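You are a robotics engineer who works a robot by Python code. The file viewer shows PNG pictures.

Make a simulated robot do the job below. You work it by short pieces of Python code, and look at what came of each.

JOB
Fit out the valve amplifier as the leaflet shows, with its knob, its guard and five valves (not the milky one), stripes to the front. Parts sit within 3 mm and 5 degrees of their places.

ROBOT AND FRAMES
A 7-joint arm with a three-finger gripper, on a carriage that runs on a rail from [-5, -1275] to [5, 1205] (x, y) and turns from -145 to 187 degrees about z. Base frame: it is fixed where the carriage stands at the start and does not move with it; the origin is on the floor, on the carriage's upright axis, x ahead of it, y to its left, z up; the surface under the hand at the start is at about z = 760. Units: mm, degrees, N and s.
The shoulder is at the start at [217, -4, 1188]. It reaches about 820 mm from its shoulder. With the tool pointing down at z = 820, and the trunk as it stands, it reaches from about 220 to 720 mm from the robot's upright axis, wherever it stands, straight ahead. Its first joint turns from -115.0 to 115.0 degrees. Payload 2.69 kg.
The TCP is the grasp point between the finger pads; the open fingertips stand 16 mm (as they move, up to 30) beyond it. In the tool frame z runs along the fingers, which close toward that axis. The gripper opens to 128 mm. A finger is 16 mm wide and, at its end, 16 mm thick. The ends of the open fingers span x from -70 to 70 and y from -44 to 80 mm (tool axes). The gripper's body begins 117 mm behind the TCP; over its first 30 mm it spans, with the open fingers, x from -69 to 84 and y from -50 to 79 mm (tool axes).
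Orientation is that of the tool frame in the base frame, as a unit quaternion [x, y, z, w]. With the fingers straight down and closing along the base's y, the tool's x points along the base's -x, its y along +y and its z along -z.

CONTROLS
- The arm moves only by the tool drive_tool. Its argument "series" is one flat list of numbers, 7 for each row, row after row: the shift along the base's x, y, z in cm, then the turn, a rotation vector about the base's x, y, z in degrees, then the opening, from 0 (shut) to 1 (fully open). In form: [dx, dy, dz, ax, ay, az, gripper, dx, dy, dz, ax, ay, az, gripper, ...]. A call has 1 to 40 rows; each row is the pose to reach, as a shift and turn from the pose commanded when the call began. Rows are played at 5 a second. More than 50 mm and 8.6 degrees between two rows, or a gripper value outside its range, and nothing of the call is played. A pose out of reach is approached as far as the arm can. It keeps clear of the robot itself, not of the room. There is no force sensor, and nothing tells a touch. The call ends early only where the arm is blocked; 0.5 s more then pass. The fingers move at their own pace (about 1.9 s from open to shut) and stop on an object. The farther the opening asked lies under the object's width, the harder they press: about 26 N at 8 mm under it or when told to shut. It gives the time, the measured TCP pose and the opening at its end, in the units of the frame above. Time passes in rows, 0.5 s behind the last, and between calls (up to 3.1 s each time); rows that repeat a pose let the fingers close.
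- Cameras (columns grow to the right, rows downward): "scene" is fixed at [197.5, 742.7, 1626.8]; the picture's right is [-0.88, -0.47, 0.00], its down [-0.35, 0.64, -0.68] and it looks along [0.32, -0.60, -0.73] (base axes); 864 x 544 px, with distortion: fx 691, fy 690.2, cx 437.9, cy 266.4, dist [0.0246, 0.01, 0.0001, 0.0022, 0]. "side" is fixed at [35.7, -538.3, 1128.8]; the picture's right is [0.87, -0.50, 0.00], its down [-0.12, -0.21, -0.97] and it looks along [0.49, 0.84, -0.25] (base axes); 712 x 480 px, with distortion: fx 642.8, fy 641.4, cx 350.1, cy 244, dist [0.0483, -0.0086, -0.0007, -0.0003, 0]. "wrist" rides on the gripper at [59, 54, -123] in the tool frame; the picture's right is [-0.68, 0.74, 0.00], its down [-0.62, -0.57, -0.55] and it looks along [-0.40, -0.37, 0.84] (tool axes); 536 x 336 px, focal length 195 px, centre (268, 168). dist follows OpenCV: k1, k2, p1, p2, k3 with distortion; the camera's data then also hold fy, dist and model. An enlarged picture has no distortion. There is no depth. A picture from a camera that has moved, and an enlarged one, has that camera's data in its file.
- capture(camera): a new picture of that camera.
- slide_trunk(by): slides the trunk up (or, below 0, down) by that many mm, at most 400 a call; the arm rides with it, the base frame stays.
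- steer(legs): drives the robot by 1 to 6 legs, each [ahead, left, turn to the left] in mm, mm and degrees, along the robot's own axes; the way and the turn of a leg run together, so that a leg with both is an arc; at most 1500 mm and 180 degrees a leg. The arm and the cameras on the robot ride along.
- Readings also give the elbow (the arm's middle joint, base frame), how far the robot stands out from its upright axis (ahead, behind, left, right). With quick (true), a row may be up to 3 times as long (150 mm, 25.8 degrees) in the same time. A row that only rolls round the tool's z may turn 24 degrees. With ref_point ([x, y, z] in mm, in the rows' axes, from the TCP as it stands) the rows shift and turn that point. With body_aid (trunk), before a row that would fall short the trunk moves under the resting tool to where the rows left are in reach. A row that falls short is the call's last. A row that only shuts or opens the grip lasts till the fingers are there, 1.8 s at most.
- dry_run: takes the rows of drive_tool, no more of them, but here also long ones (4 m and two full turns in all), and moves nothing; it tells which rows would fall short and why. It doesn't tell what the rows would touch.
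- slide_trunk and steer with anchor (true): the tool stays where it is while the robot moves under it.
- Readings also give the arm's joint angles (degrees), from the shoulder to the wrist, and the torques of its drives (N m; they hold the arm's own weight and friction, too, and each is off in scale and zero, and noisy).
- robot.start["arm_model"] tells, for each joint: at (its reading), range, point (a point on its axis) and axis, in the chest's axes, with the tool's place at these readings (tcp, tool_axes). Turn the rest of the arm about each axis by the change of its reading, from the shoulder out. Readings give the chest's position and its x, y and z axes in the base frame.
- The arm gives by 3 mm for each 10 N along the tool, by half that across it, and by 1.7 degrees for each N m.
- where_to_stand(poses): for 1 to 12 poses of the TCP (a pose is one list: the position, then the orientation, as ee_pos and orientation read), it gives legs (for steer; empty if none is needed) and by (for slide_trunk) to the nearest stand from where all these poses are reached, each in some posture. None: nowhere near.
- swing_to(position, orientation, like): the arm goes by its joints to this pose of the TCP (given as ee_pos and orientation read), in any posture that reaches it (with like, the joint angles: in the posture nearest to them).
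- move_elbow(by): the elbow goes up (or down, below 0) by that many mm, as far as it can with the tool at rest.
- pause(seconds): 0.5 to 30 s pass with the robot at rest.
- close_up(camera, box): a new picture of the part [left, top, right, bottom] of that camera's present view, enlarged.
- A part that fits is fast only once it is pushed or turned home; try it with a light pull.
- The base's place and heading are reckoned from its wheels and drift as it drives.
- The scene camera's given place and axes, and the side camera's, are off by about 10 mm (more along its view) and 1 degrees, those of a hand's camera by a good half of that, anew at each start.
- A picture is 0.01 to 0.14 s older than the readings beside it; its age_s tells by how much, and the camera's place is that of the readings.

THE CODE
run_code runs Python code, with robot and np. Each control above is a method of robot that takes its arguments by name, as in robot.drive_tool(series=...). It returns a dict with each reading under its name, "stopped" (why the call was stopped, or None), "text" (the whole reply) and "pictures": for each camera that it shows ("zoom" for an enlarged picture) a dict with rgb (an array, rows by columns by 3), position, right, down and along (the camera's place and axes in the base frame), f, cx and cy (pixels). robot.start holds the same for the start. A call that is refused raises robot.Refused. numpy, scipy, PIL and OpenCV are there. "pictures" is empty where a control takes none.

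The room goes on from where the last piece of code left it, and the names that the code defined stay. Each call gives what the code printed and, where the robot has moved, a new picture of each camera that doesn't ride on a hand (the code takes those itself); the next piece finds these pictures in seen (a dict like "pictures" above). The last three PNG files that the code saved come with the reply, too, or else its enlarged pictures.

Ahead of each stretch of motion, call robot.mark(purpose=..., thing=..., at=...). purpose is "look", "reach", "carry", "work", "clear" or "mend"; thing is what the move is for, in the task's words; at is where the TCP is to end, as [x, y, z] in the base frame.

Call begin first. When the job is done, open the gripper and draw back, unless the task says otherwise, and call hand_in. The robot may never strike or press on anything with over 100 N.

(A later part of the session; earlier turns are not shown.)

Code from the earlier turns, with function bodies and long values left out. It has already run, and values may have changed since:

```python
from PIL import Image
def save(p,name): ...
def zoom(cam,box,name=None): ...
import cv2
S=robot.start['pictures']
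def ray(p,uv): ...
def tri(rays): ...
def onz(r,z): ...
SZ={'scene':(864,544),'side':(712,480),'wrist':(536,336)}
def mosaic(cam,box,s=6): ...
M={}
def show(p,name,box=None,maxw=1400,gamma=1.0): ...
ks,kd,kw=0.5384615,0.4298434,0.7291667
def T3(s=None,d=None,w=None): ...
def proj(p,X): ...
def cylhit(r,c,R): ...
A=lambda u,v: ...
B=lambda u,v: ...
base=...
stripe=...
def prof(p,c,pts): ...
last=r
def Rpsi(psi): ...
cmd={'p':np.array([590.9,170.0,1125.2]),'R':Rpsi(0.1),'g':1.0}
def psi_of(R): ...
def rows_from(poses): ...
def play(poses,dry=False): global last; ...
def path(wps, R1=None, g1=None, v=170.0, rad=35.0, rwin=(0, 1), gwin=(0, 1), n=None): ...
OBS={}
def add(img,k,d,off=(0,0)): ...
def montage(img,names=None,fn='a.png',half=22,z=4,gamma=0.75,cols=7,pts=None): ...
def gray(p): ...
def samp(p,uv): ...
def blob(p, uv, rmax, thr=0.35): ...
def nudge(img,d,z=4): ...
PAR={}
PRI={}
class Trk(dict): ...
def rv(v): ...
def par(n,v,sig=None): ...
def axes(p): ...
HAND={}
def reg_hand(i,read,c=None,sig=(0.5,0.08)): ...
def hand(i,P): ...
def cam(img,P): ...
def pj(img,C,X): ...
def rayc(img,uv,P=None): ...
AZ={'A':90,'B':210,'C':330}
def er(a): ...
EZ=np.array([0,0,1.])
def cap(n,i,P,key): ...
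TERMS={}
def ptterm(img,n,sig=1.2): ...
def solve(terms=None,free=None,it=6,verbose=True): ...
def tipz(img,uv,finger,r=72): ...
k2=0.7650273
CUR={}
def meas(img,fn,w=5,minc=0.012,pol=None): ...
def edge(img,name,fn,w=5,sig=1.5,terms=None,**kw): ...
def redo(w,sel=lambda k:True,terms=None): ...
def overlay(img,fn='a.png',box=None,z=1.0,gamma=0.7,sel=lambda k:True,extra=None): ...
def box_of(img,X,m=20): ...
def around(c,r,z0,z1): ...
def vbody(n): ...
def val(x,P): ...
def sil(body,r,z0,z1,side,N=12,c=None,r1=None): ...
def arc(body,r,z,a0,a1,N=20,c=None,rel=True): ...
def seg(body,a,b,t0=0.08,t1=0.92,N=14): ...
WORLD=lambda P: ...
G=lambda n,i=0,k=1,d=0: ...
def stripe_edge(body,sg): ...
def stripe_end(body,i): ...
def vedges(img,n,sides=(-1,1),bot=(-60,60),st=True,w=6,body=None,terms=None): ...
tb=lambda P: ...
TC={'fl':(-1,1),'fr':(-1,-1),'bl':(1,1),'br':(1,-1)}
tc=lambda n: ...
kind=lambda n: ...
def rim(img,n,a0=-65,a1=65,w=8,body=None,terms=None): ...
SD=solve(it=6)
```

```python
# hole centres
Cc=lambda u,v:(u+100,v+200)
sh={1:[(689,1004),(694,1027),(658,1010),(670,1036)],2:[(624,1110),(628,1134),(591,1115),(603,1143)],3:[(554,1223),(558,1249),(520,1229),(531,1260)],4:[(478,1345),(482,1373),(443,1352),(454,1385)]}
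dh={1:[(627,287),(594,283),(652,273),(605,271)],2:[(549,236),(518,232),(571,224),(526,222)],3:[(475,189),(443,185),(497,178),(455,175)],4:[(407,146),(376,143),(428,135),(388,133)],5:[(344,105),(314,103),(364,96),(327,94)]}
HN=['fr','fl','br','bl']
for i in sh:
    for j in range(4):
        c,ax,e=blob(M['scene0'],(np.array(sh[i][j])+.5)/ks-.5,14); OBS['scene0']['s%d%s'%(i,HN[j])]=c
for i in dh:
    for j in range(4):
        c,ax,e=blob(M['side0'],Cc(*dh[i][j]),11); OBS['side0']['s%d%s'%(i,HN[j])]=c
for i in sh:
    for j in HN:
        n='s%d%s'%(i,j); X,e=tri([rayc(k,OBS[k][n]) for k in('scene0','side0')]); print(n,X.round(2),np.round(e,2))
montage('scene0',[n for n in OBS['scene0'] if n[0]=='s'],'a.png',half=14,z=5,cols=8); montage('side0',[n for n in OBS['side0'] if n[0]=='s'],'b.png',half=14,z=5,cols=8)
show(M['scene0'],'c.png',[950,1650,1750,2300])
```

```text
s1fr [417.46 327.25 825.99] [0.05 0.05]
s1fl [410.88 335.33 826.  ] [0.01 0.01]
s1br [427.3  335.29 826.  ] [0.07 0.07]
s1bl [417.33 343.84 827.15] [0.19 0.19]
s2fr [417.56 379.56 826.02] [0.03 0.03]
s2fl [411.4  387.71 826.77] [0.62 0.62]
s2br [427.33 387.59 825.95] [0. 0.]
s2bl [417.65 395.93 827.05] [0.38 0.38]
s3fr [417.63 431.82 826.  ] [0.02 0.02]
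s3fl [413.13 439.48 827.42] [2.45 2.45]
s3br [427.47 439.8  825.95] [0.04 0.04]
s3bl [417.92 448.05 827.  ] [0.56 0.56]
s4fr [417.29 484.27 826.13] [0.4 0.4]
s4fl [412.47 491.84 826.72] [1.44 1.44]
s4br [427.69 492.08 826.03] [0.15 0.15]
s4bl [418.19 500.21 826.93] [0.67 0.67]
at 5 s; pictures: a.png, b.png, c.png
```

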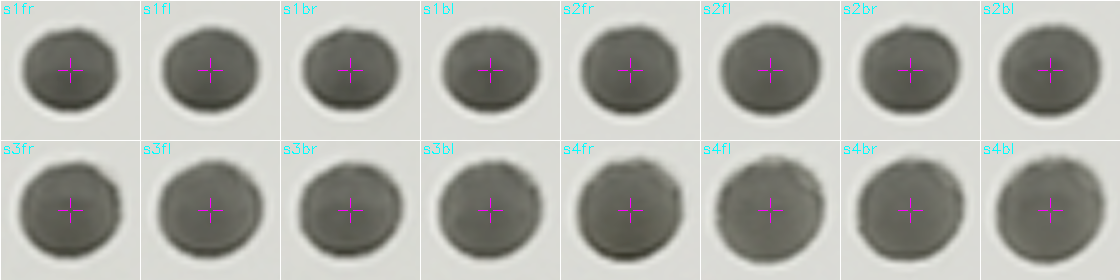

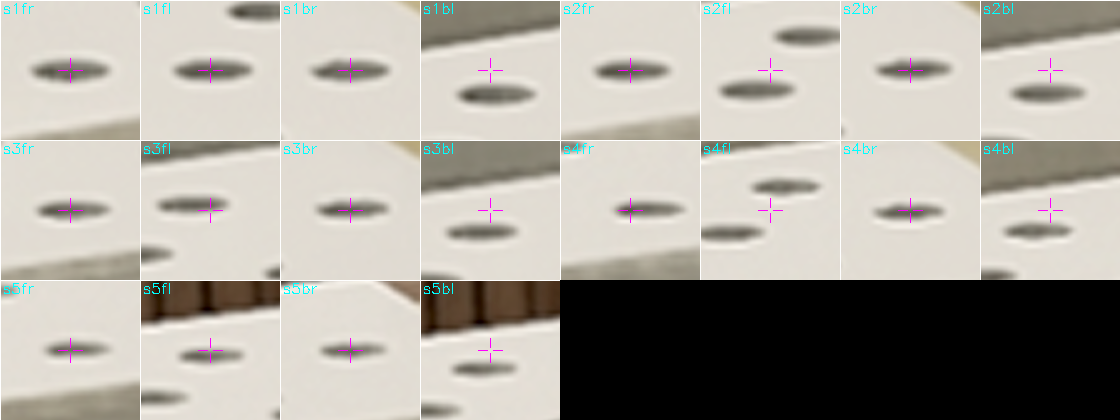

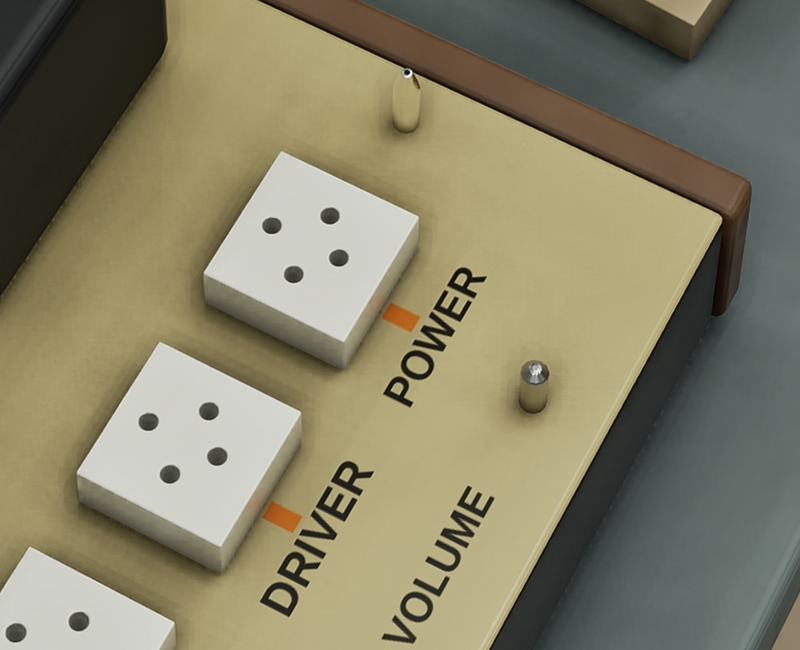

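```python
for k in ('scene0','side0'):
    for n in [n for n in OBS[k] if n[0]=='s']: del OBS[k][n]
par('amp',[419.2,439.8,826.0,-0.1]); par('pitch',52.27); par('holes',[-8.2,8.2,-1.6,8.0,2.2]); par('sock',[17.5,17.5])
ab=lambda P:(P['amp'][:3],rv([0,0,P['amp'][3]]))
def holec(i,j): return lambda P:np.array([[P['holes'][0],0,0],[P['holes'][1],0,0],[P['holes'][2],P['holes'][3],0],[P['holes'][2],-P['holes'][3],0]][j])+[0,(i-3)*P['pitch'][0],0]
def sockc(i,a,b): return lambda P:[a*P['sock'][0],(i-3)*P['pitch'][0]+b*P['sock'][1],0]
def sock_edges(img,i,w=4,holes=(0,1,2,3),sides=(0,1,2,3),terms=None):
    for j in holes: edge(img,'s%dh%d'%(i,j),arc(ab,G('holes',4),0,0,330,12,c=holec(i,j)),min(w,3),sig=1.5,terms=terms)
    cs=[(-1,-1),(-1,1),(1,1),(1,-1)]
    for j in sides: edge(img,'s%de%d'%(i,j),seg(ab,sockc(i,*cs[j]),sockc(i,*cs[(j+1)%4]),N=8),w,sig=2,terms=terms)
for i in (1,2,3): sock_edges('scene0',i,7)
sock_edges('scene0',4,7,sides=(2,3))
for i in (1,2,3,4,5): sock_edges('side0',i,5,sides=(0,3) if i>1 else (0,1,2,3))
isS=lambda k:k[1][0]=='s' and k[1][1] in '12345'
SD=solve(free=('amp','pitch','holes','sock')); redo(4,isS); SD=solve(it=6); redo(2.5); SD=solve(it=6)
for n in ('amp','pitch','holes','sock','he','c_scene','c_side','v_cream'): print(n,PAR[n].round(2),'+-',SD[n].round(2))
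def T3(**kw):
    X,e=tri([rayc(i,u) for i,u in kw.items()]); return X.round(1),np.round(e,2)
print('post1 tip',T3(scene0=(407+950,73+1650),side0=Cc(688,296)))
print('shaft tip',T3(scene0=(535+950,369+1650),side0=Cc(411,302)))
o,d=rayc('side0',Cc(286,46)); print('post2 tip',o+d*(PAR['amp'][0]+0.3-o[0])/d[0])
overlay('scene0','a.png',[720,1750,1420,2600],1.4); overlay('side0','b.png',[330,220,850,600],2.6)
```

```text
amp [417.67 439.87 825.99  -0.12] +- [0.84 0.92 0.92 0.13]
pitch [52.27] +- [0.15]
holes [-6.54  9.79  0.    8.03  1.98] +- [0.08 0.08 0.07 0.05 0.02]
sock [17.06 17.05] +- [0.07 0.07]
he [ 2.45 -5.81 -7.1  -0.82  0.22 -0.04] +- [0.32 0.25 0.05 0.08 0.07 0.12]
c_scene [ 4.39  8.24 14.74 -0.39  0.16 -0.1 ] +- [1.75 1.05 2.3  0.05 0.05 0.13]
c_side [-4.15  5.01 -5.36 -0.04 -0.14  0.16] +- [1.85 0.87 2.31 0.02 0.05 0.13]
v_cream [402.32 111.49 134.91] +- [0.49 0.46 0.38]
post1 tip (array([417.3, 292. , 833.4]), array([0.05, 0.05]))
shaft tip (array([362.3, 339.4, 827.3]), array([0.22, 0.22]))
post2 tip [417.96870662 586.76405689 833.73484606]
at 5 s; pictures: a.png, b.png
```

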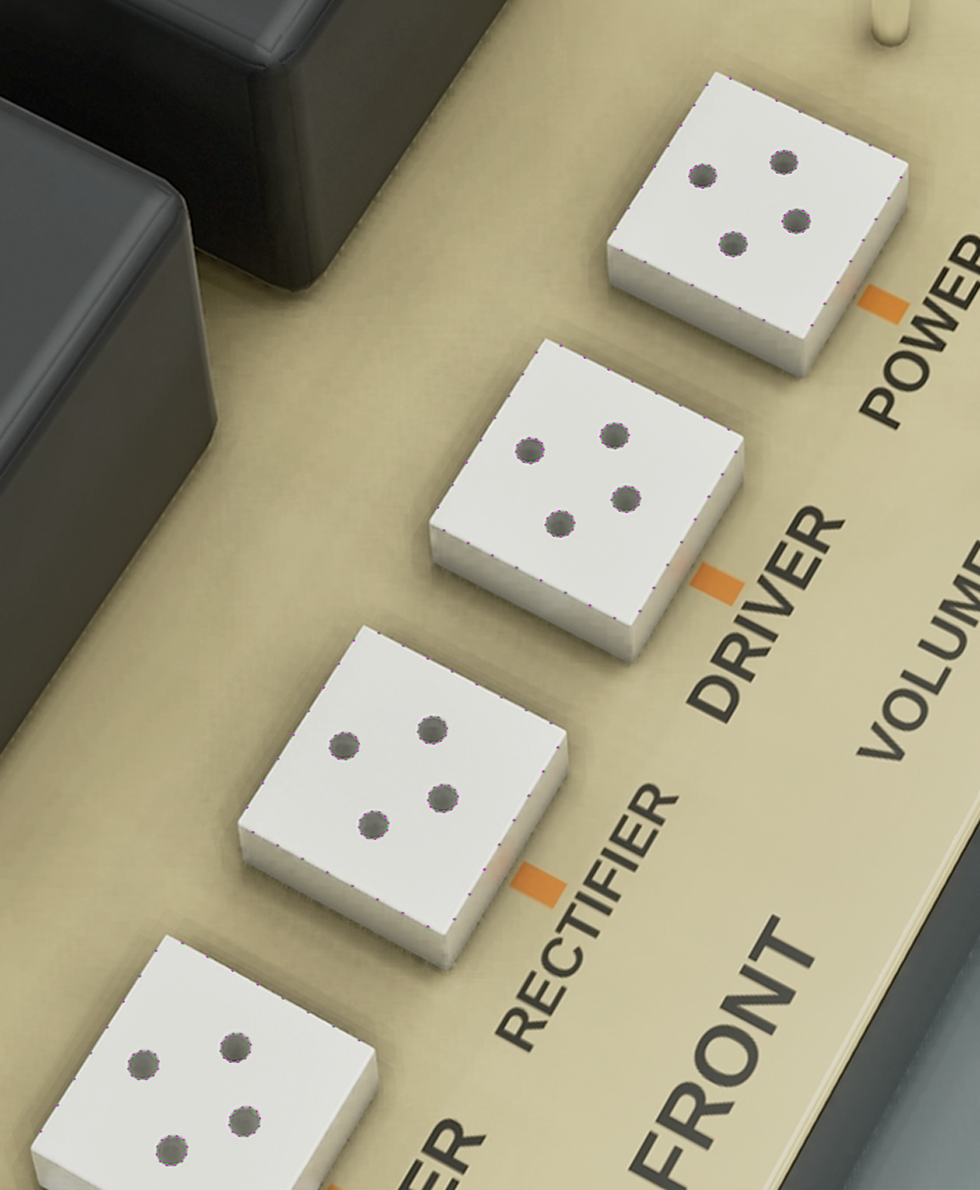

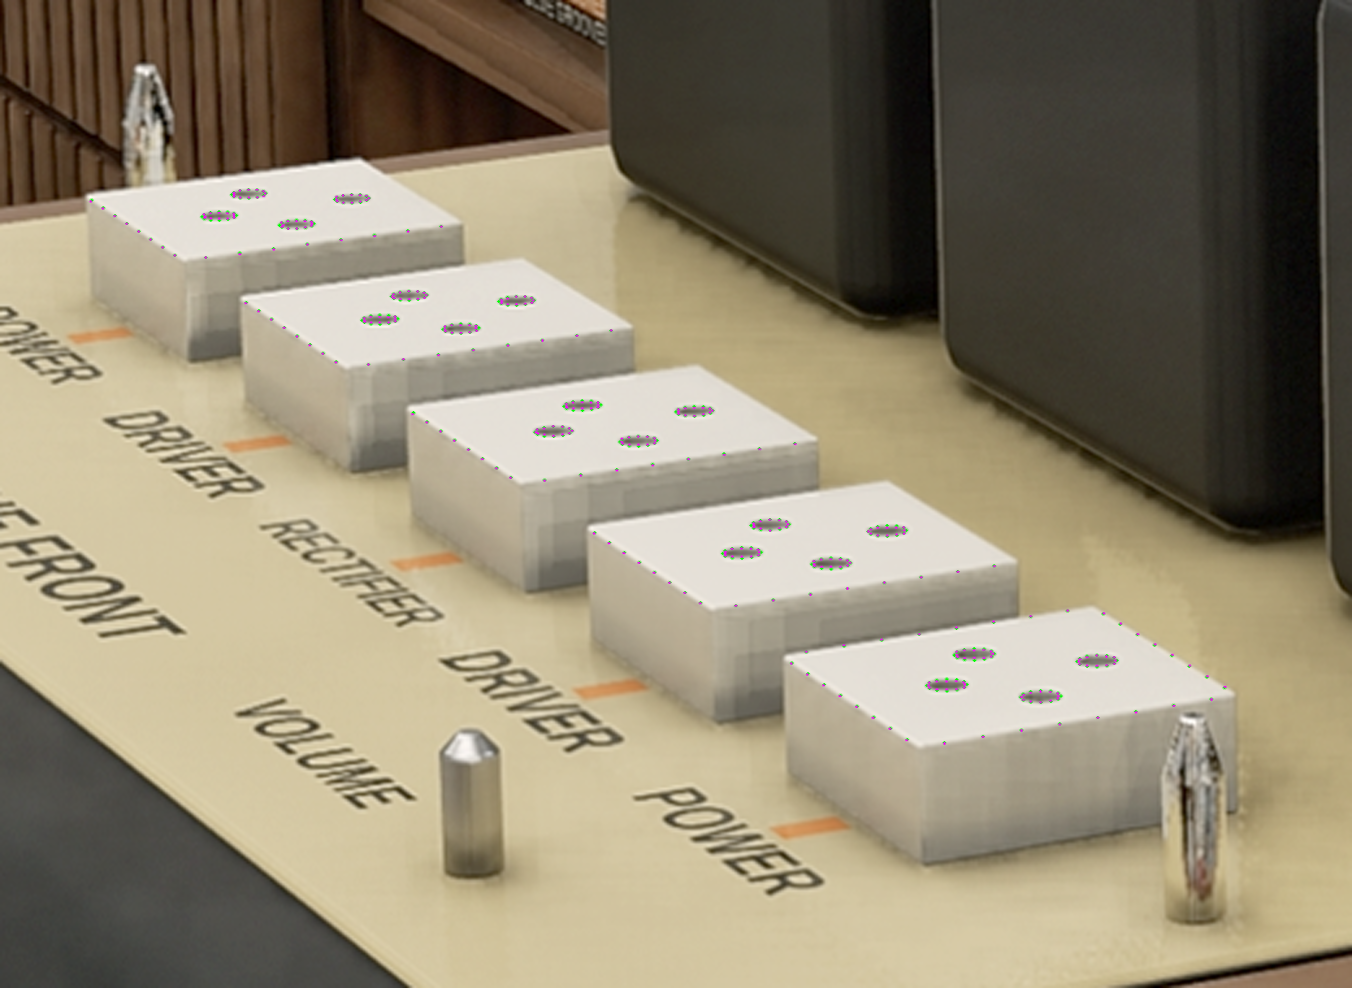

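```python
OFF=np.array([-0.35,-0.15,-1.0])
tgt=np.array([*PAR['v_cream'][:2],848])-OFF
robot.mark(purpose='reach',thing='cream rectifier valve',at=[402.3,111.5,848])
ps=path([[tgt[0],tgt[1],905],tgt],Rpsi(-25),v=90,rad=10)
ps+=[(tgt,Rpsi(-25),50/128),(tgt,Rpsi(-25),30/128)]
play(ps,dry=True); play(ps)
def snap(i,wbox=None,sbox=None,cbox=None,gk=None):
    reg_hand(i,last)
    for nm,c,b in (('wrist','wrist',wbox),('side','side',sbox),('scene','scene',cbox)):
        if b is not None: M[nm+str(i)]=mosaic(c,[float(x) for x in b]); M[nm+str(i)].update(h=i,read=last,gk=gk)
snap(3,[205,30,335,200],[295,230,414,380],[450,230,594,345],gk=36)
print(show(M['wrist3'],'a.png'),show(M['side3'],'b.png'),show(M['scene3'],'c.png'))
```

```text
9 rows: every row is in reach
t 7.8 stopped None ee [403.1, 110.2, 847.9] ee-cmd [ 0.4 -1.4 -1.1] rot err [-0.02 -0.11  0.04] psi -25.0 open 35.1
   q [-8.4, 44.2, 50.0, 141.8, 3.5, -13.7, -7.4] tau [-0.08, 0.06, -11.2, 0.35, 0.06, -0.08, 0.04] chest [0.5, 220.1, 1205.8]
1 1 1
at 8 s; pictures: scene, side, a.png, b.png, c.png
```

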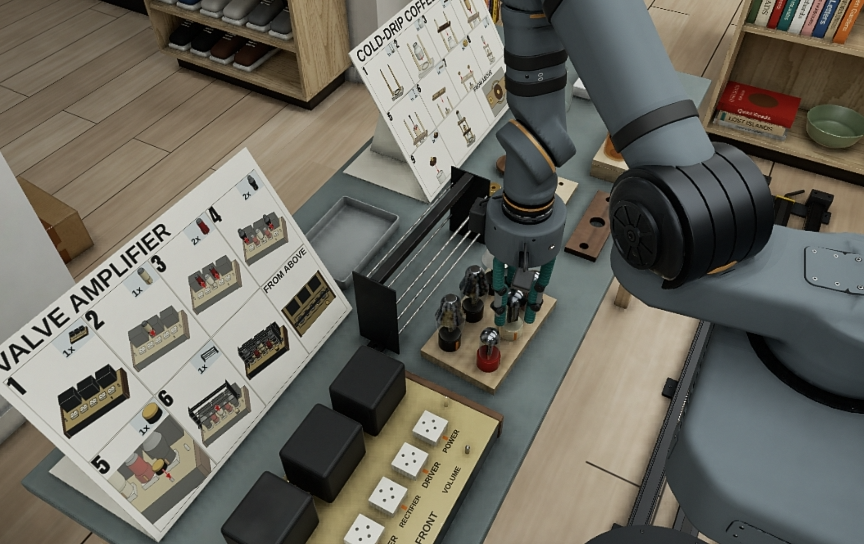

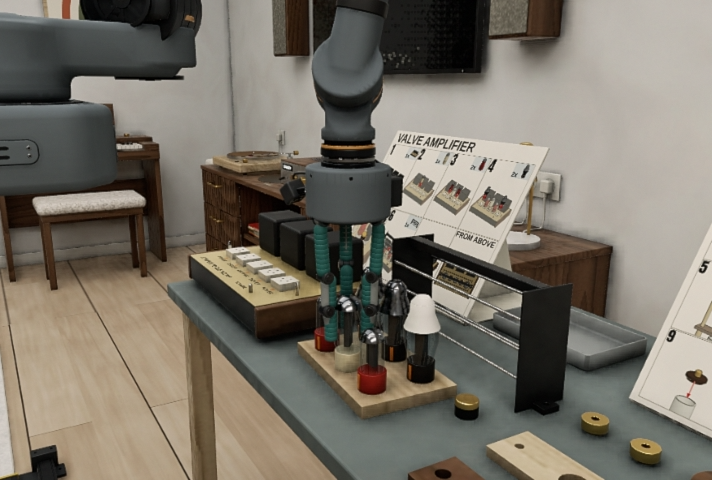

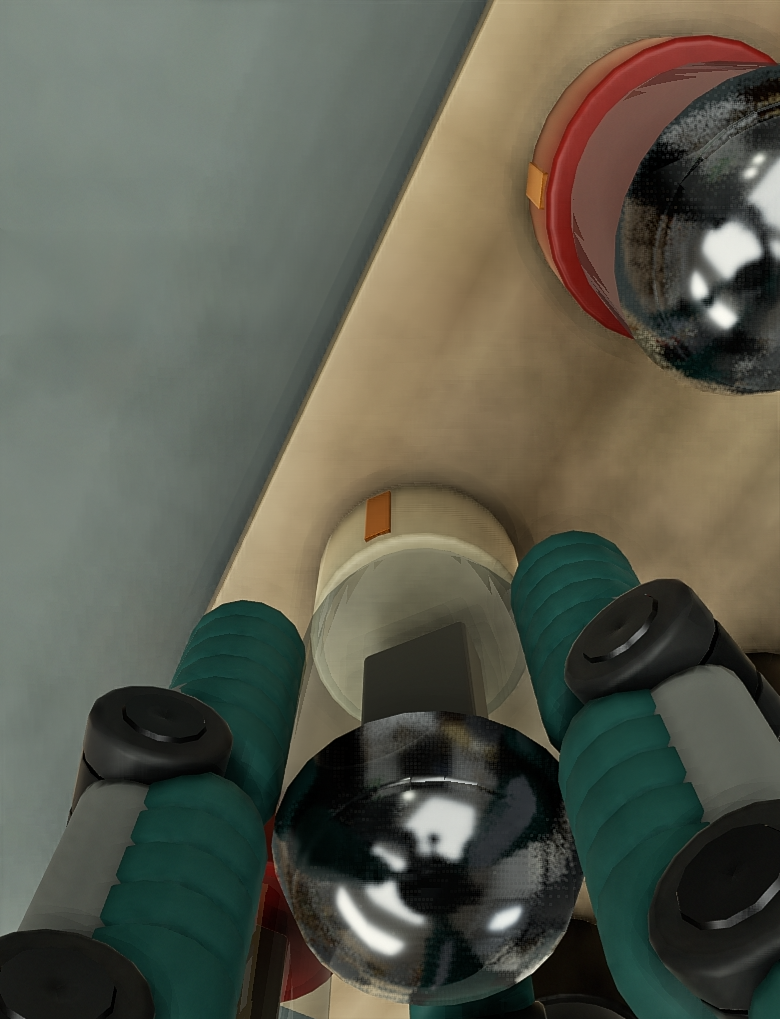

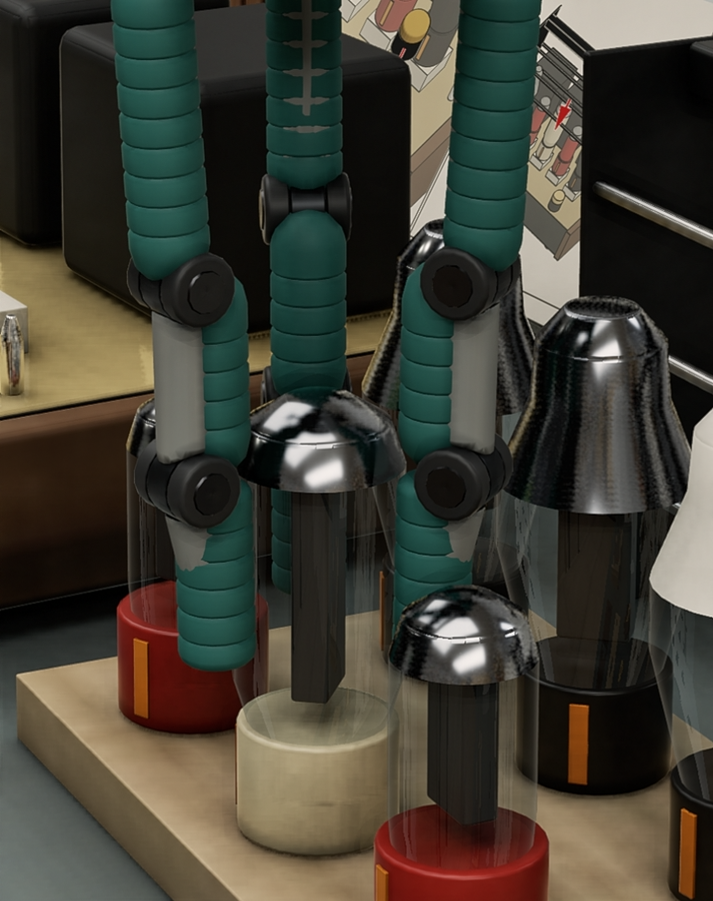

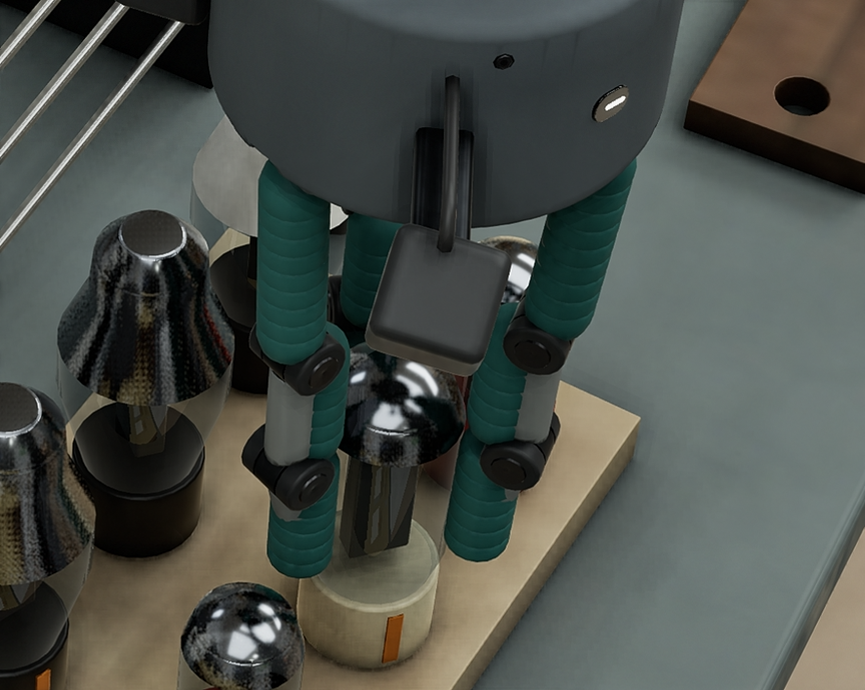

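```python
def held(key,i):
    def b(P):
        p,R=hand(i,P); d=P[key]; return p+R@d[:3],R@rv([d[3],d[4],0])@rv([0,0,d[5]])
    return b
def hand_from_cmd(i,sig=(0.6,0.06)):
    p=0.5*(cmd['p']+OFF+np.array(last['ee_pos'])); HAND[i]=(p,HAND[i][1]); par('h%s'%i,np.zeros(6),[sig[0]]*3+[sig[1]]*3)
hand_from_cmd(3)
par('ih3',[0,0,774.16-848,0,0,160.2],[1,1,1,1,1,3])
b=held('ih3',3)
vedges('wrist3','cream',body=b,bot=(-50,50)); rim('wrist3','cream',-45,45,body=b)
vedges('scene3','cream',body=b,sides=(1,),bot=(-30,60)); rim('scene3','cream',-50,40,body=b)
vedges('side3','cream',body=b,sides=(-1,),bot=None,st=False); rim('side3','cream',-50,50,body=b)
vedges('wrist3','red_l',sides=(),bot=(-40,40),w=8); rim('wrist3','red_l',-30,90)
edge('wrist3','tray_f',seg(tb,tc('fl'),tc('fr'),0.08,0.45),6,sig=2,pol=None)
in3=lambda k:k[0][-1]=='3'
for w in (6,4,2.5): SD=solve(free=('ih3','h3')); redo(w,in3)
SD=solve()
for n in ('ih3','h3','he','v_red_l','amp'): print(n,PAR[n].round(2),'+-',SD[n].round(2))
print('hand',hand(3,PAR)[0].round(2),'cmd',cmd['p'].round(2),'valve',b(PAR)[0].round(2))
overlay('wrist3','a.png',z=1.3); overlay('side3','b.png',[100,350,600,900],2); overlay('scene3','c.png',[250,330,550,690],3)
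```

```text
ih3 [ -0.1   -0.34 -73.67  -0.06   0.13 159.83] +- [0.21 0.21 0.54 0.1  0.11 0.31]
h3 [-0.65 -0.34  0.13  0.01 -0.   -0.02] +- [0.36 0.36 0.45 0.05 0.05 0.05]
he [ 2.41 -5.88 -7.1  -0.79  0.2  -0.04] +- [0.29 0.22 0.05 0.07 0.07 0.12]
v_red_l [408.04 177.79 200.32] +- [0.39 0.38 0.33]
amp [417.95 439.81 826.15  -0.1 ] +- [0.77 0.73 0.64 0.13]
hand [402.06 110.5  848.08] cmd [402.67 111.64 849.  ] valve [401.97 110.21 774.4 ]
at 8 s; pictures: a.png, b.png, c.png
```

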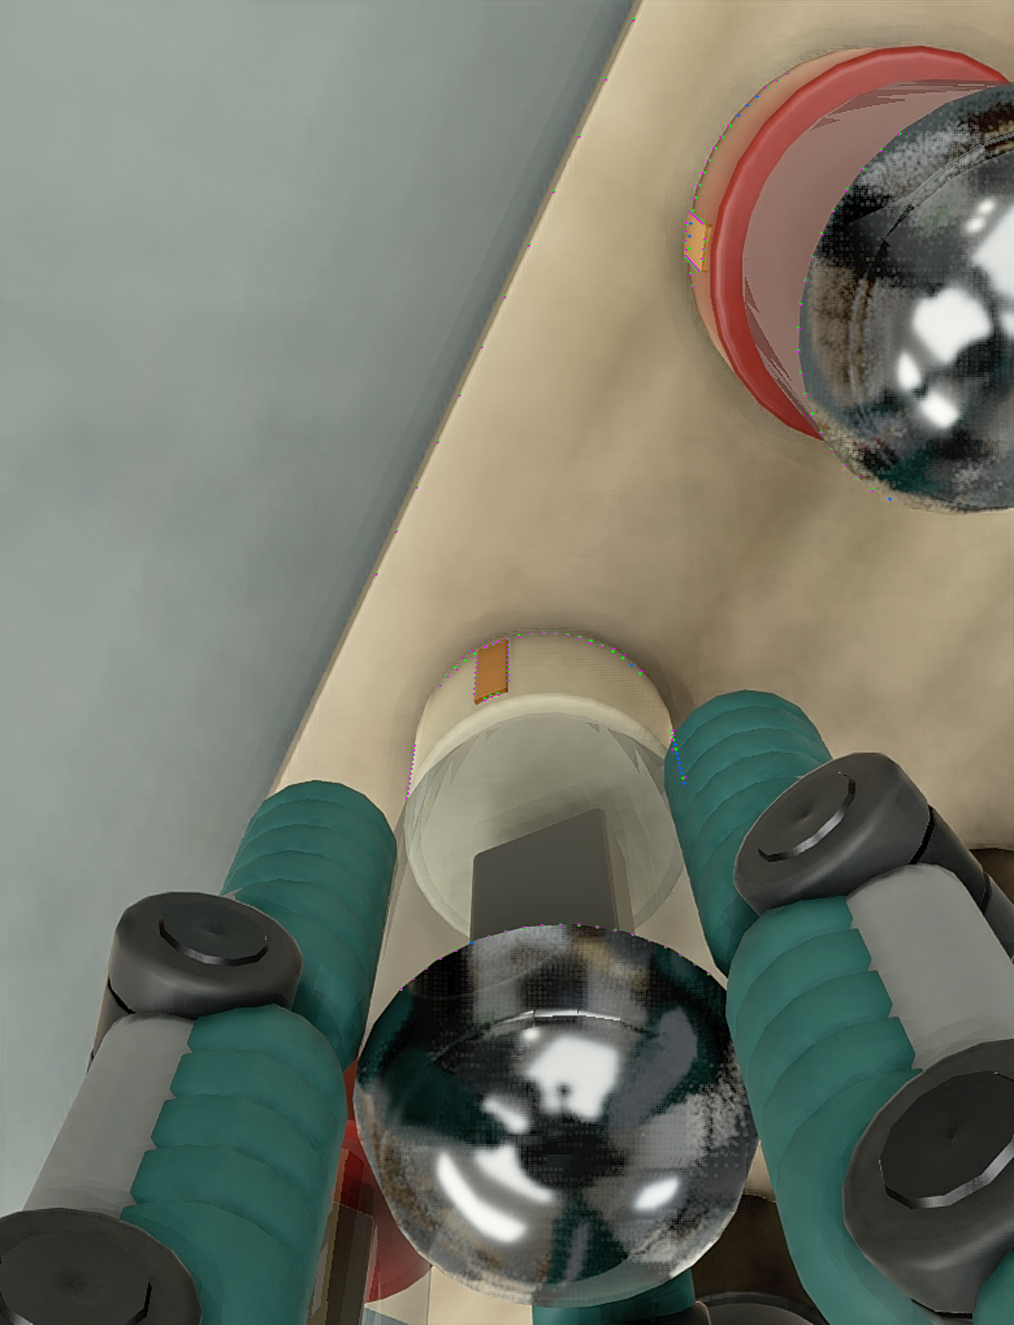

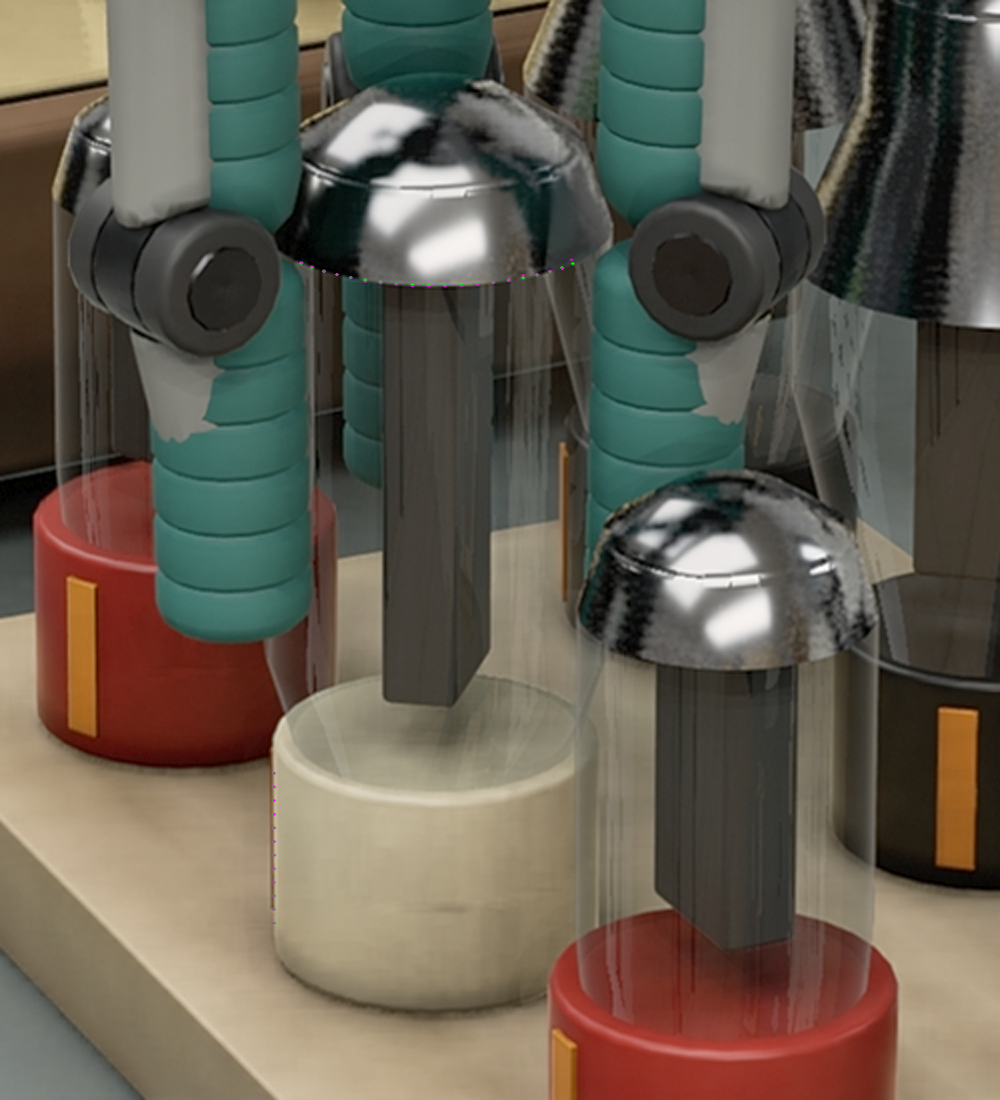

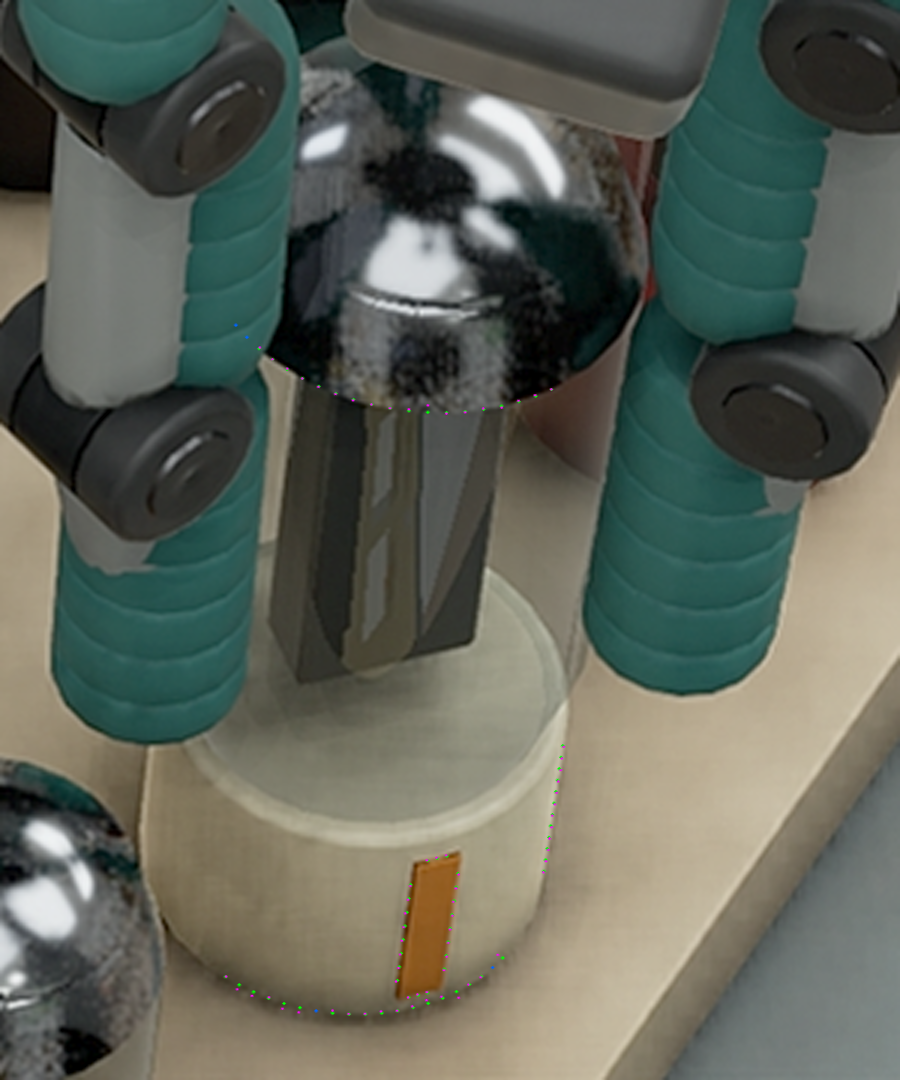

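```python
def sock(i): p,R=ab(PAR); return p+R@np.array([0,(i-3)*PAR['pitch'][0],0])
def place_pose(key,i,h):
    d=PAR[key]; psi=180+PAR['amp'][3]-d[5]; return sock(i)+[0,0,h]-rv([0,0,psi])@d[:3],psi
p,psi=place_pose('ih3',3,22); tgt=p-OFF; print(tgt,psi)
c=cmd['p']
robot.mark(purpose='carry',thing='cream rectifier valve',at=[float(x) for x in place_pose('ih3',3,0)[0].round(1)])
ps=path([[c[0],c[1],968],[tgt[0],tgt[1],962],tgt],Rpsi(psi),v=190,rad=32,rwin=(0.2,0.85))
play(ps,dry=True); play(ps)
w=robot.capture(camera='wrist'); save(w['pictures']['wrist'],'c.png')
```

```text
[418.27920957 440.31589153 922.821333  ] 20.06448912814176
19 rows: every row is in reach
t 12.0 stopped None ee [417.2, 438.6, 923.5] ee-cmd [-1.1 -1.7  0.7] rot err [ 0.02 -0.11  0.1 ] psi 20.2 open 35.1
   q [-64.8, 50.4, 36.2, 126.8, -4.8, 19.6, -10.6] tau [-0.39, -0.08, -12.19, -2.07, -0.03, -0.06, 0.08] chest [1.0, 220.8, 1204.9]
at 12 s; pictures: scene, side, c.png
```

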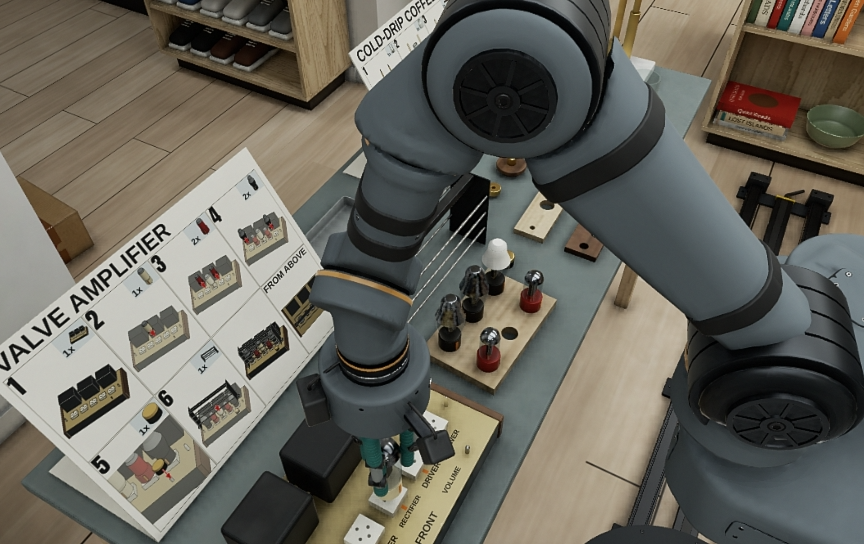

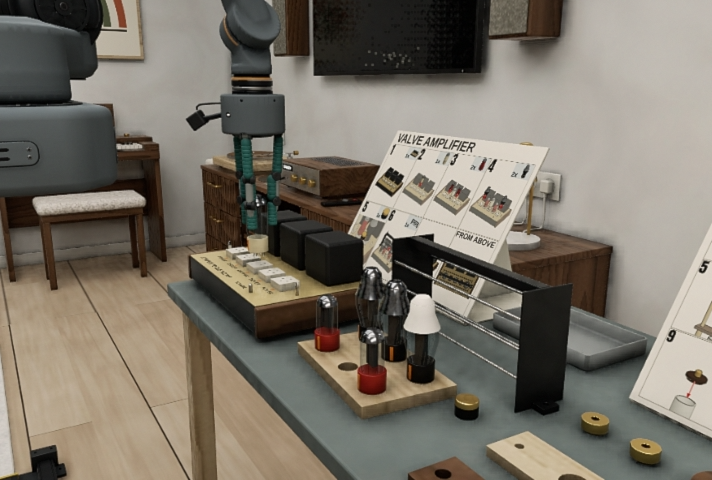

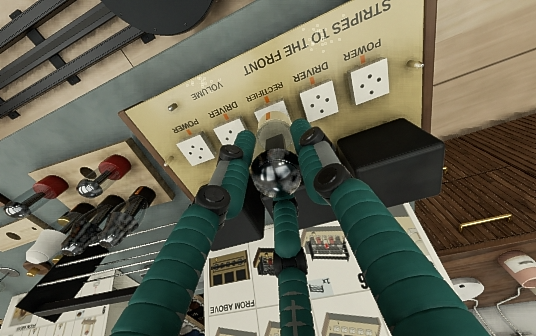

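```python
snap(4,[40,20,440,210],[200,190,319,310],[330,440,474,544],gk=36); hand_from_cmd(4)
par('ih4',PAR['ih3'],[.5,.5,.5,.4,.4,1]); b=held('ih4',4)
for i in (1,4,5): sock_edges('wrist4',i,10)
sock_edges('wrist4',2,10,holes=(),sides=(0,3)); sock_edges('wrist4',3,10,holes=(),sides=(0,))
vedges('wrist4','cream',body=b,bot=(-50,50),sides=(),w=4); rim('wrist4','cream',-45,45,body=b,w=4)
vedges('scene4','cream',body=b,sides=(1,),bot=(-30,60),st=False,w=8)
vedges('side4','cream',body=b,bot=(-60,60),st=False,w=8)
sel=lambda k:k[0][-1]=='4'
for w in (8,5,3): SD=solve(free=('ih4','h4')); redo(w,sel)
SD=solve(); redo(2.5); SD=solve()
for n in ('ih4','h4','he','amp','pitch'): print(n,PAR[n].round(2),'+-',SD[n].round(2))
def rel(b,i):
    p,R=b(PAR); Ra=ab(PAR)[1]; Rr=Ra.T@R
    print('valve rel. socket',(Ra.T@(p-sock(i))).round(2),'tilt',np.degrees(Rr[:2,2]).round(2),'stripe',round(np.degrees(np.arctan2(Rr[1,0],Rr[0,0]))%360,2))
    return p-sock(i)
print('hand',hand(4,PAR)[0].round(2),'cmd',cmd['p'].round(2)); rel(b,3)
overlay('wrist4','a.png',[550,0,2400,1000],0.8); overlay('side4','b.png',[100,150,600,600],2.5); overlay('scene4','c.png',[100,100,600,620],2)
```

```text
ih4 [ -0.1   -0.19 -73.61   0.11   0.22 160.14] +- [0.19 0.18 0.3  0.12 0.11 0.39]
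h4 [-0.5   0.56  0.1   0.04  0.   -0.03] +- [0.46 0.44 0.33 0.05 0.06 0.04]
he [ 2.59 -6.01 -7.1  -0.76  0.18 -0.12] +- [0.25 0.18 0.05 0.05 0.06 0.09]
amp [418.59 439.01 826.61  -0.16] +- [0.51 0.44 0.46 0.09]
pitch [52.11] +- [0.07]
hand [417.06 439.94 922.76] cmd [418.28 440.32 922.82]
valve rel. socket [-1.42  0.8  22.54] tilt [ 0.13 -0.09] stripe 180.44
at 12 s; pictures: a.png, b.png, c.png
```

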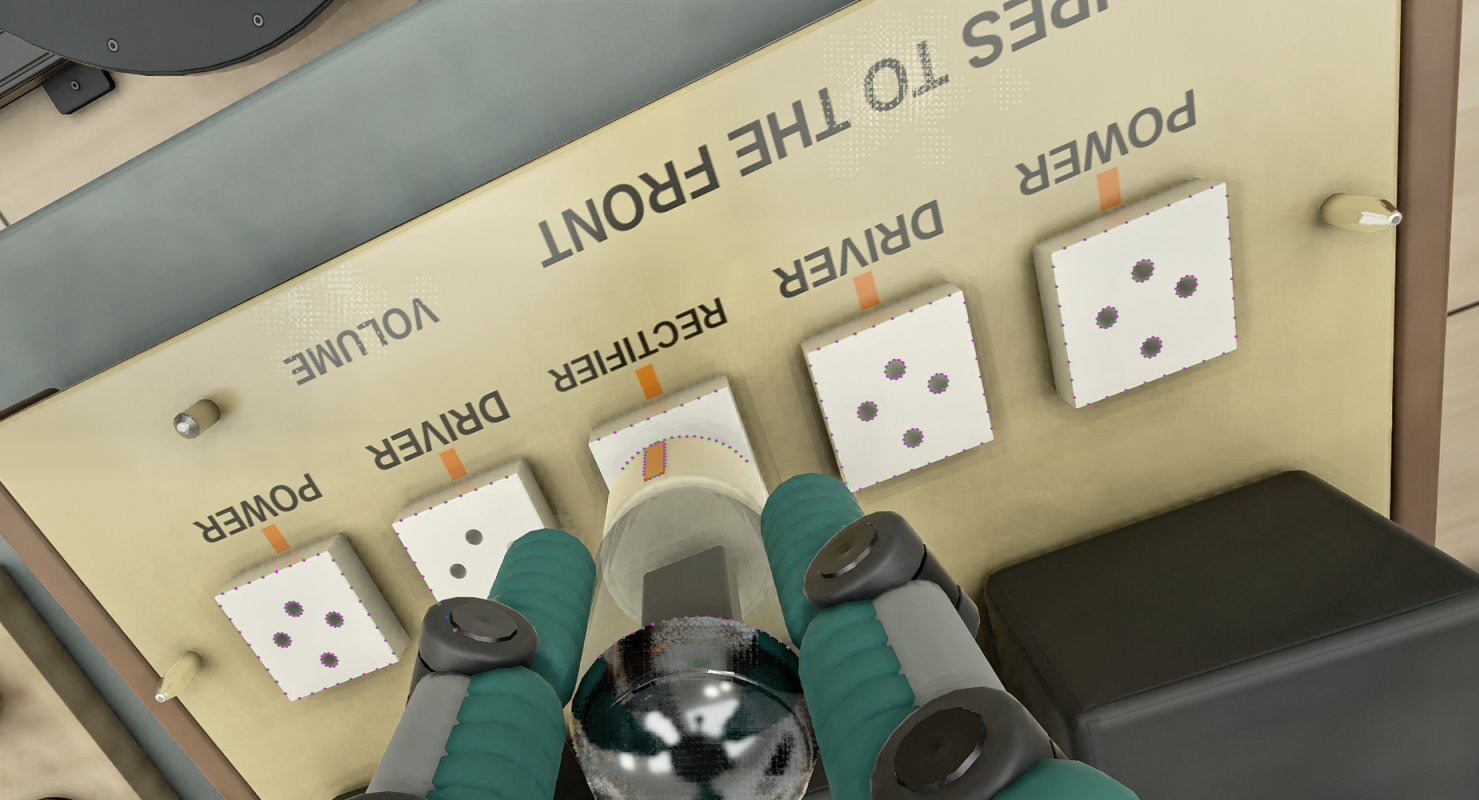

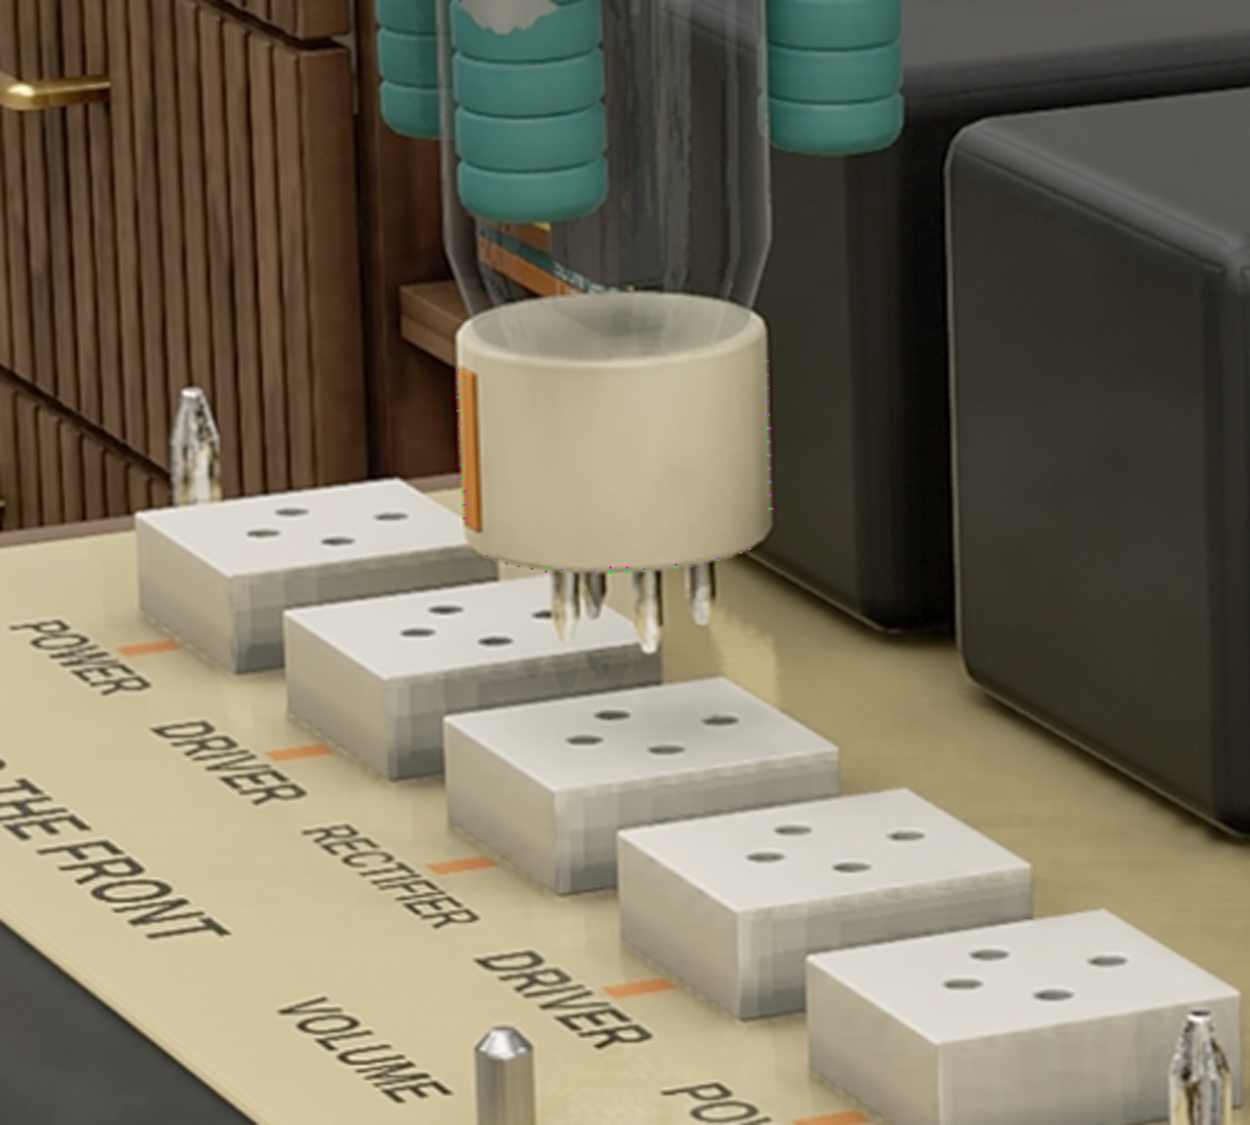

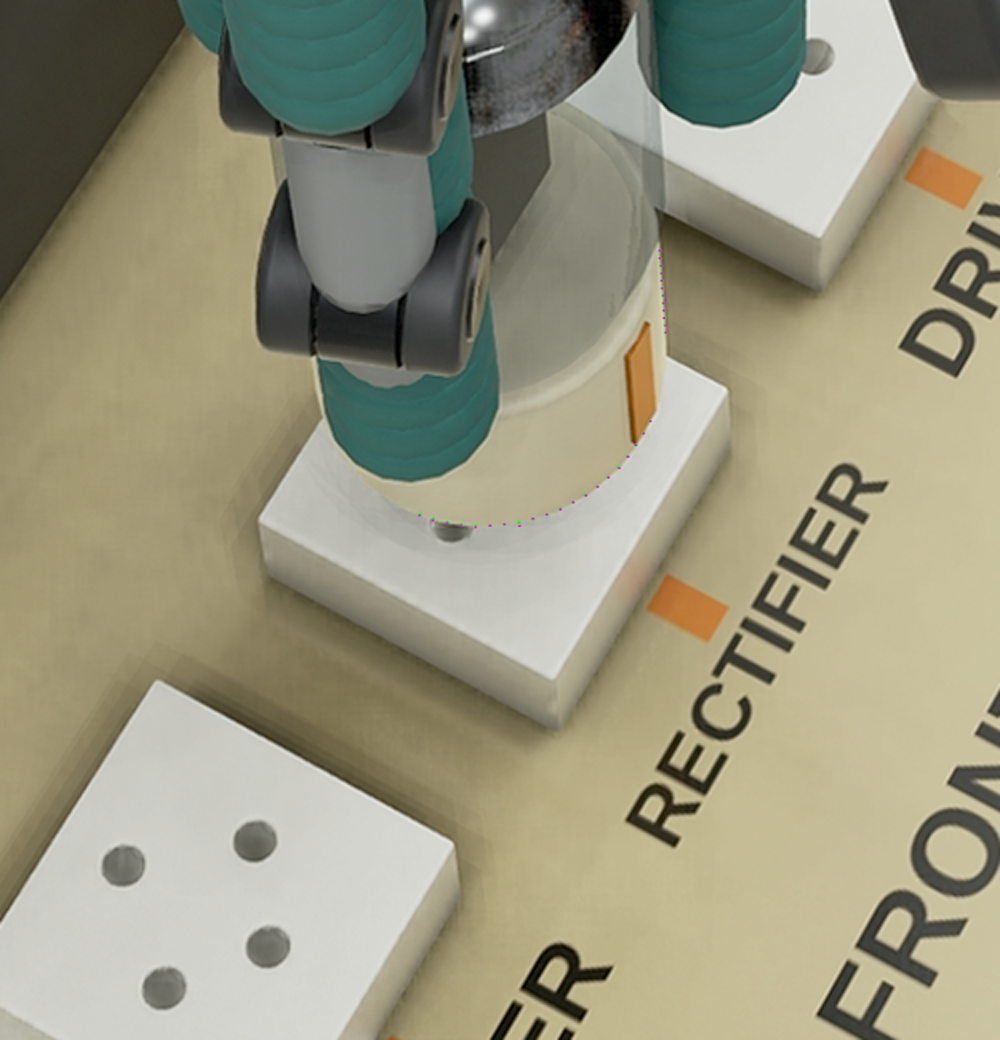

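```python
e=rel(b,3); tgt=cmd['p']-e+[0,0,13.5]; psi=psi_of(cmd['R'])-0.4
play(path([tgt],Rpsi(psi),n=3))
def look_valve(i,prev,n,si,wsock,side=True,scene=True,wbox=[160,50,400,175],stripe_side=False,sides_side=(-1,1),bot_side=(-60,60),sides_scene=(1,),bot_scene=(-30,60),w0=5,pv=None,pics=True):
    s=sock(si)
    def bx(c,W,H,X):
        u=proj(S[c],X)[0]; return [np.clip(u[0]-W/2,0,SZ[c][0]-W),np.clip(u[1]-H/2,0,SZ[c][1]-H),np.clip(u[0]+W/2,W,SZ[c][0]),np.clip(u[1]+H/2,H,SZ[c][1])]
    snap(i,wbox,bx('side',118,79.9,s+[8,0,25]) if side else None,bx('scene',143.9,90.6,s+[8,0,25]) if scene else None)
    hand_from_cmd(i,sig=(1.0,0.1)); key='ih%d'%i; par(key,PAR[prev],[.5,.5,.7,.4,.4,1]); b=held(key,i); wi='wrist%d'%i
    if pv is not None: PAR['h%d'%i][:3]=pv-HAND[i][0]
    for j,(hs,ss) in wsock.items(): sock_edges(wi,j,10,holes=hs,sides=ss)
    for w in (10,6): SD=solve(free=('h%d'%i,)); redo(w,lambda k:k[0]==wi)
    vedges(wi,n,body=b,bot=(-45,45),sides=(),w=w0); rim(wi,n,-35,35,body=b,w=w0)
    if scene: vedges('scene%d'%i,n,body=b,sides=sides_scene,bot=bot_scene,st=False,w=w0)
    if side: vedges('side%d'%i,n,body=b,sides=sides_side,bot=bot_side,st=stripe_side,w=w0)
    sel=lambda k:k[0] in (wi,'side%d'%i,'scene%d'%i)
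    for w in (w0,3,2.5): SD=solve(free=(key,'h%d'%i)); redo(w,sel)
    SD=solve(free=(key,'h%d'%i))
    print(key,PAR[key].round(2),'+-',SD[key].round(2)); print('hand',hand(i,PAR)[0].round(2),'hand-cmd',(hand(i,PAR)[0]-cmd['p']).round(2),'drot',PAR['h%d'%i][3:].round(2))
    if pics:
        overlay(wi,'a.png',z=1)
        if side: overlay('side%d'%i,'b.png',z=2)
        if scene: overlay('scene%d'%i,'c.png',z=1.5)
    return b,rel(b,si)
ALL=((0,1,2,3),(0,1,2,3))
b,e=look_valve(5,'ih4','cream',3,{1:ALL,4:ALL,5:ALL,2:((),(0,)),3:((),(0,))})
```

```text
valve rel. socket [-1.42  0.8  22.54] tilt [ 0.13 -0.09] stripe 180.44
t 13.0 stopped None ee [418.3, 439.1, 912.9] ee-cmd [-1.4 -0.4 -0.9] rot err [ 0.    0.   -0.08] psi 19.6 open 35.1
   q [-64.8, 50.5, 38.2, 126.2, -4.5, 18.0, -9.8] tau [-0.42, 0.17, -12.42, -1.84, 0.04, -0.13, 0.08] chest [1.3, 220.6, 1205.0]
ih5 [ -0.09  -0.2  -73.16  -0.01   0.11 160.15] +- [0.08 0.11 0.19 0.11 0.1  0.39]
hand [419.34 439.31 913.36] hand-cmd [-0.36 -0.2  -0.43] drot [0.03 0.03 0.11]
valve rel. socket [ 0.7   0.13 13.59] tilt [0.12 0.01] stripe 180.01
at 13 s; pictures: scene, side, a.png, b.png, c.png
```

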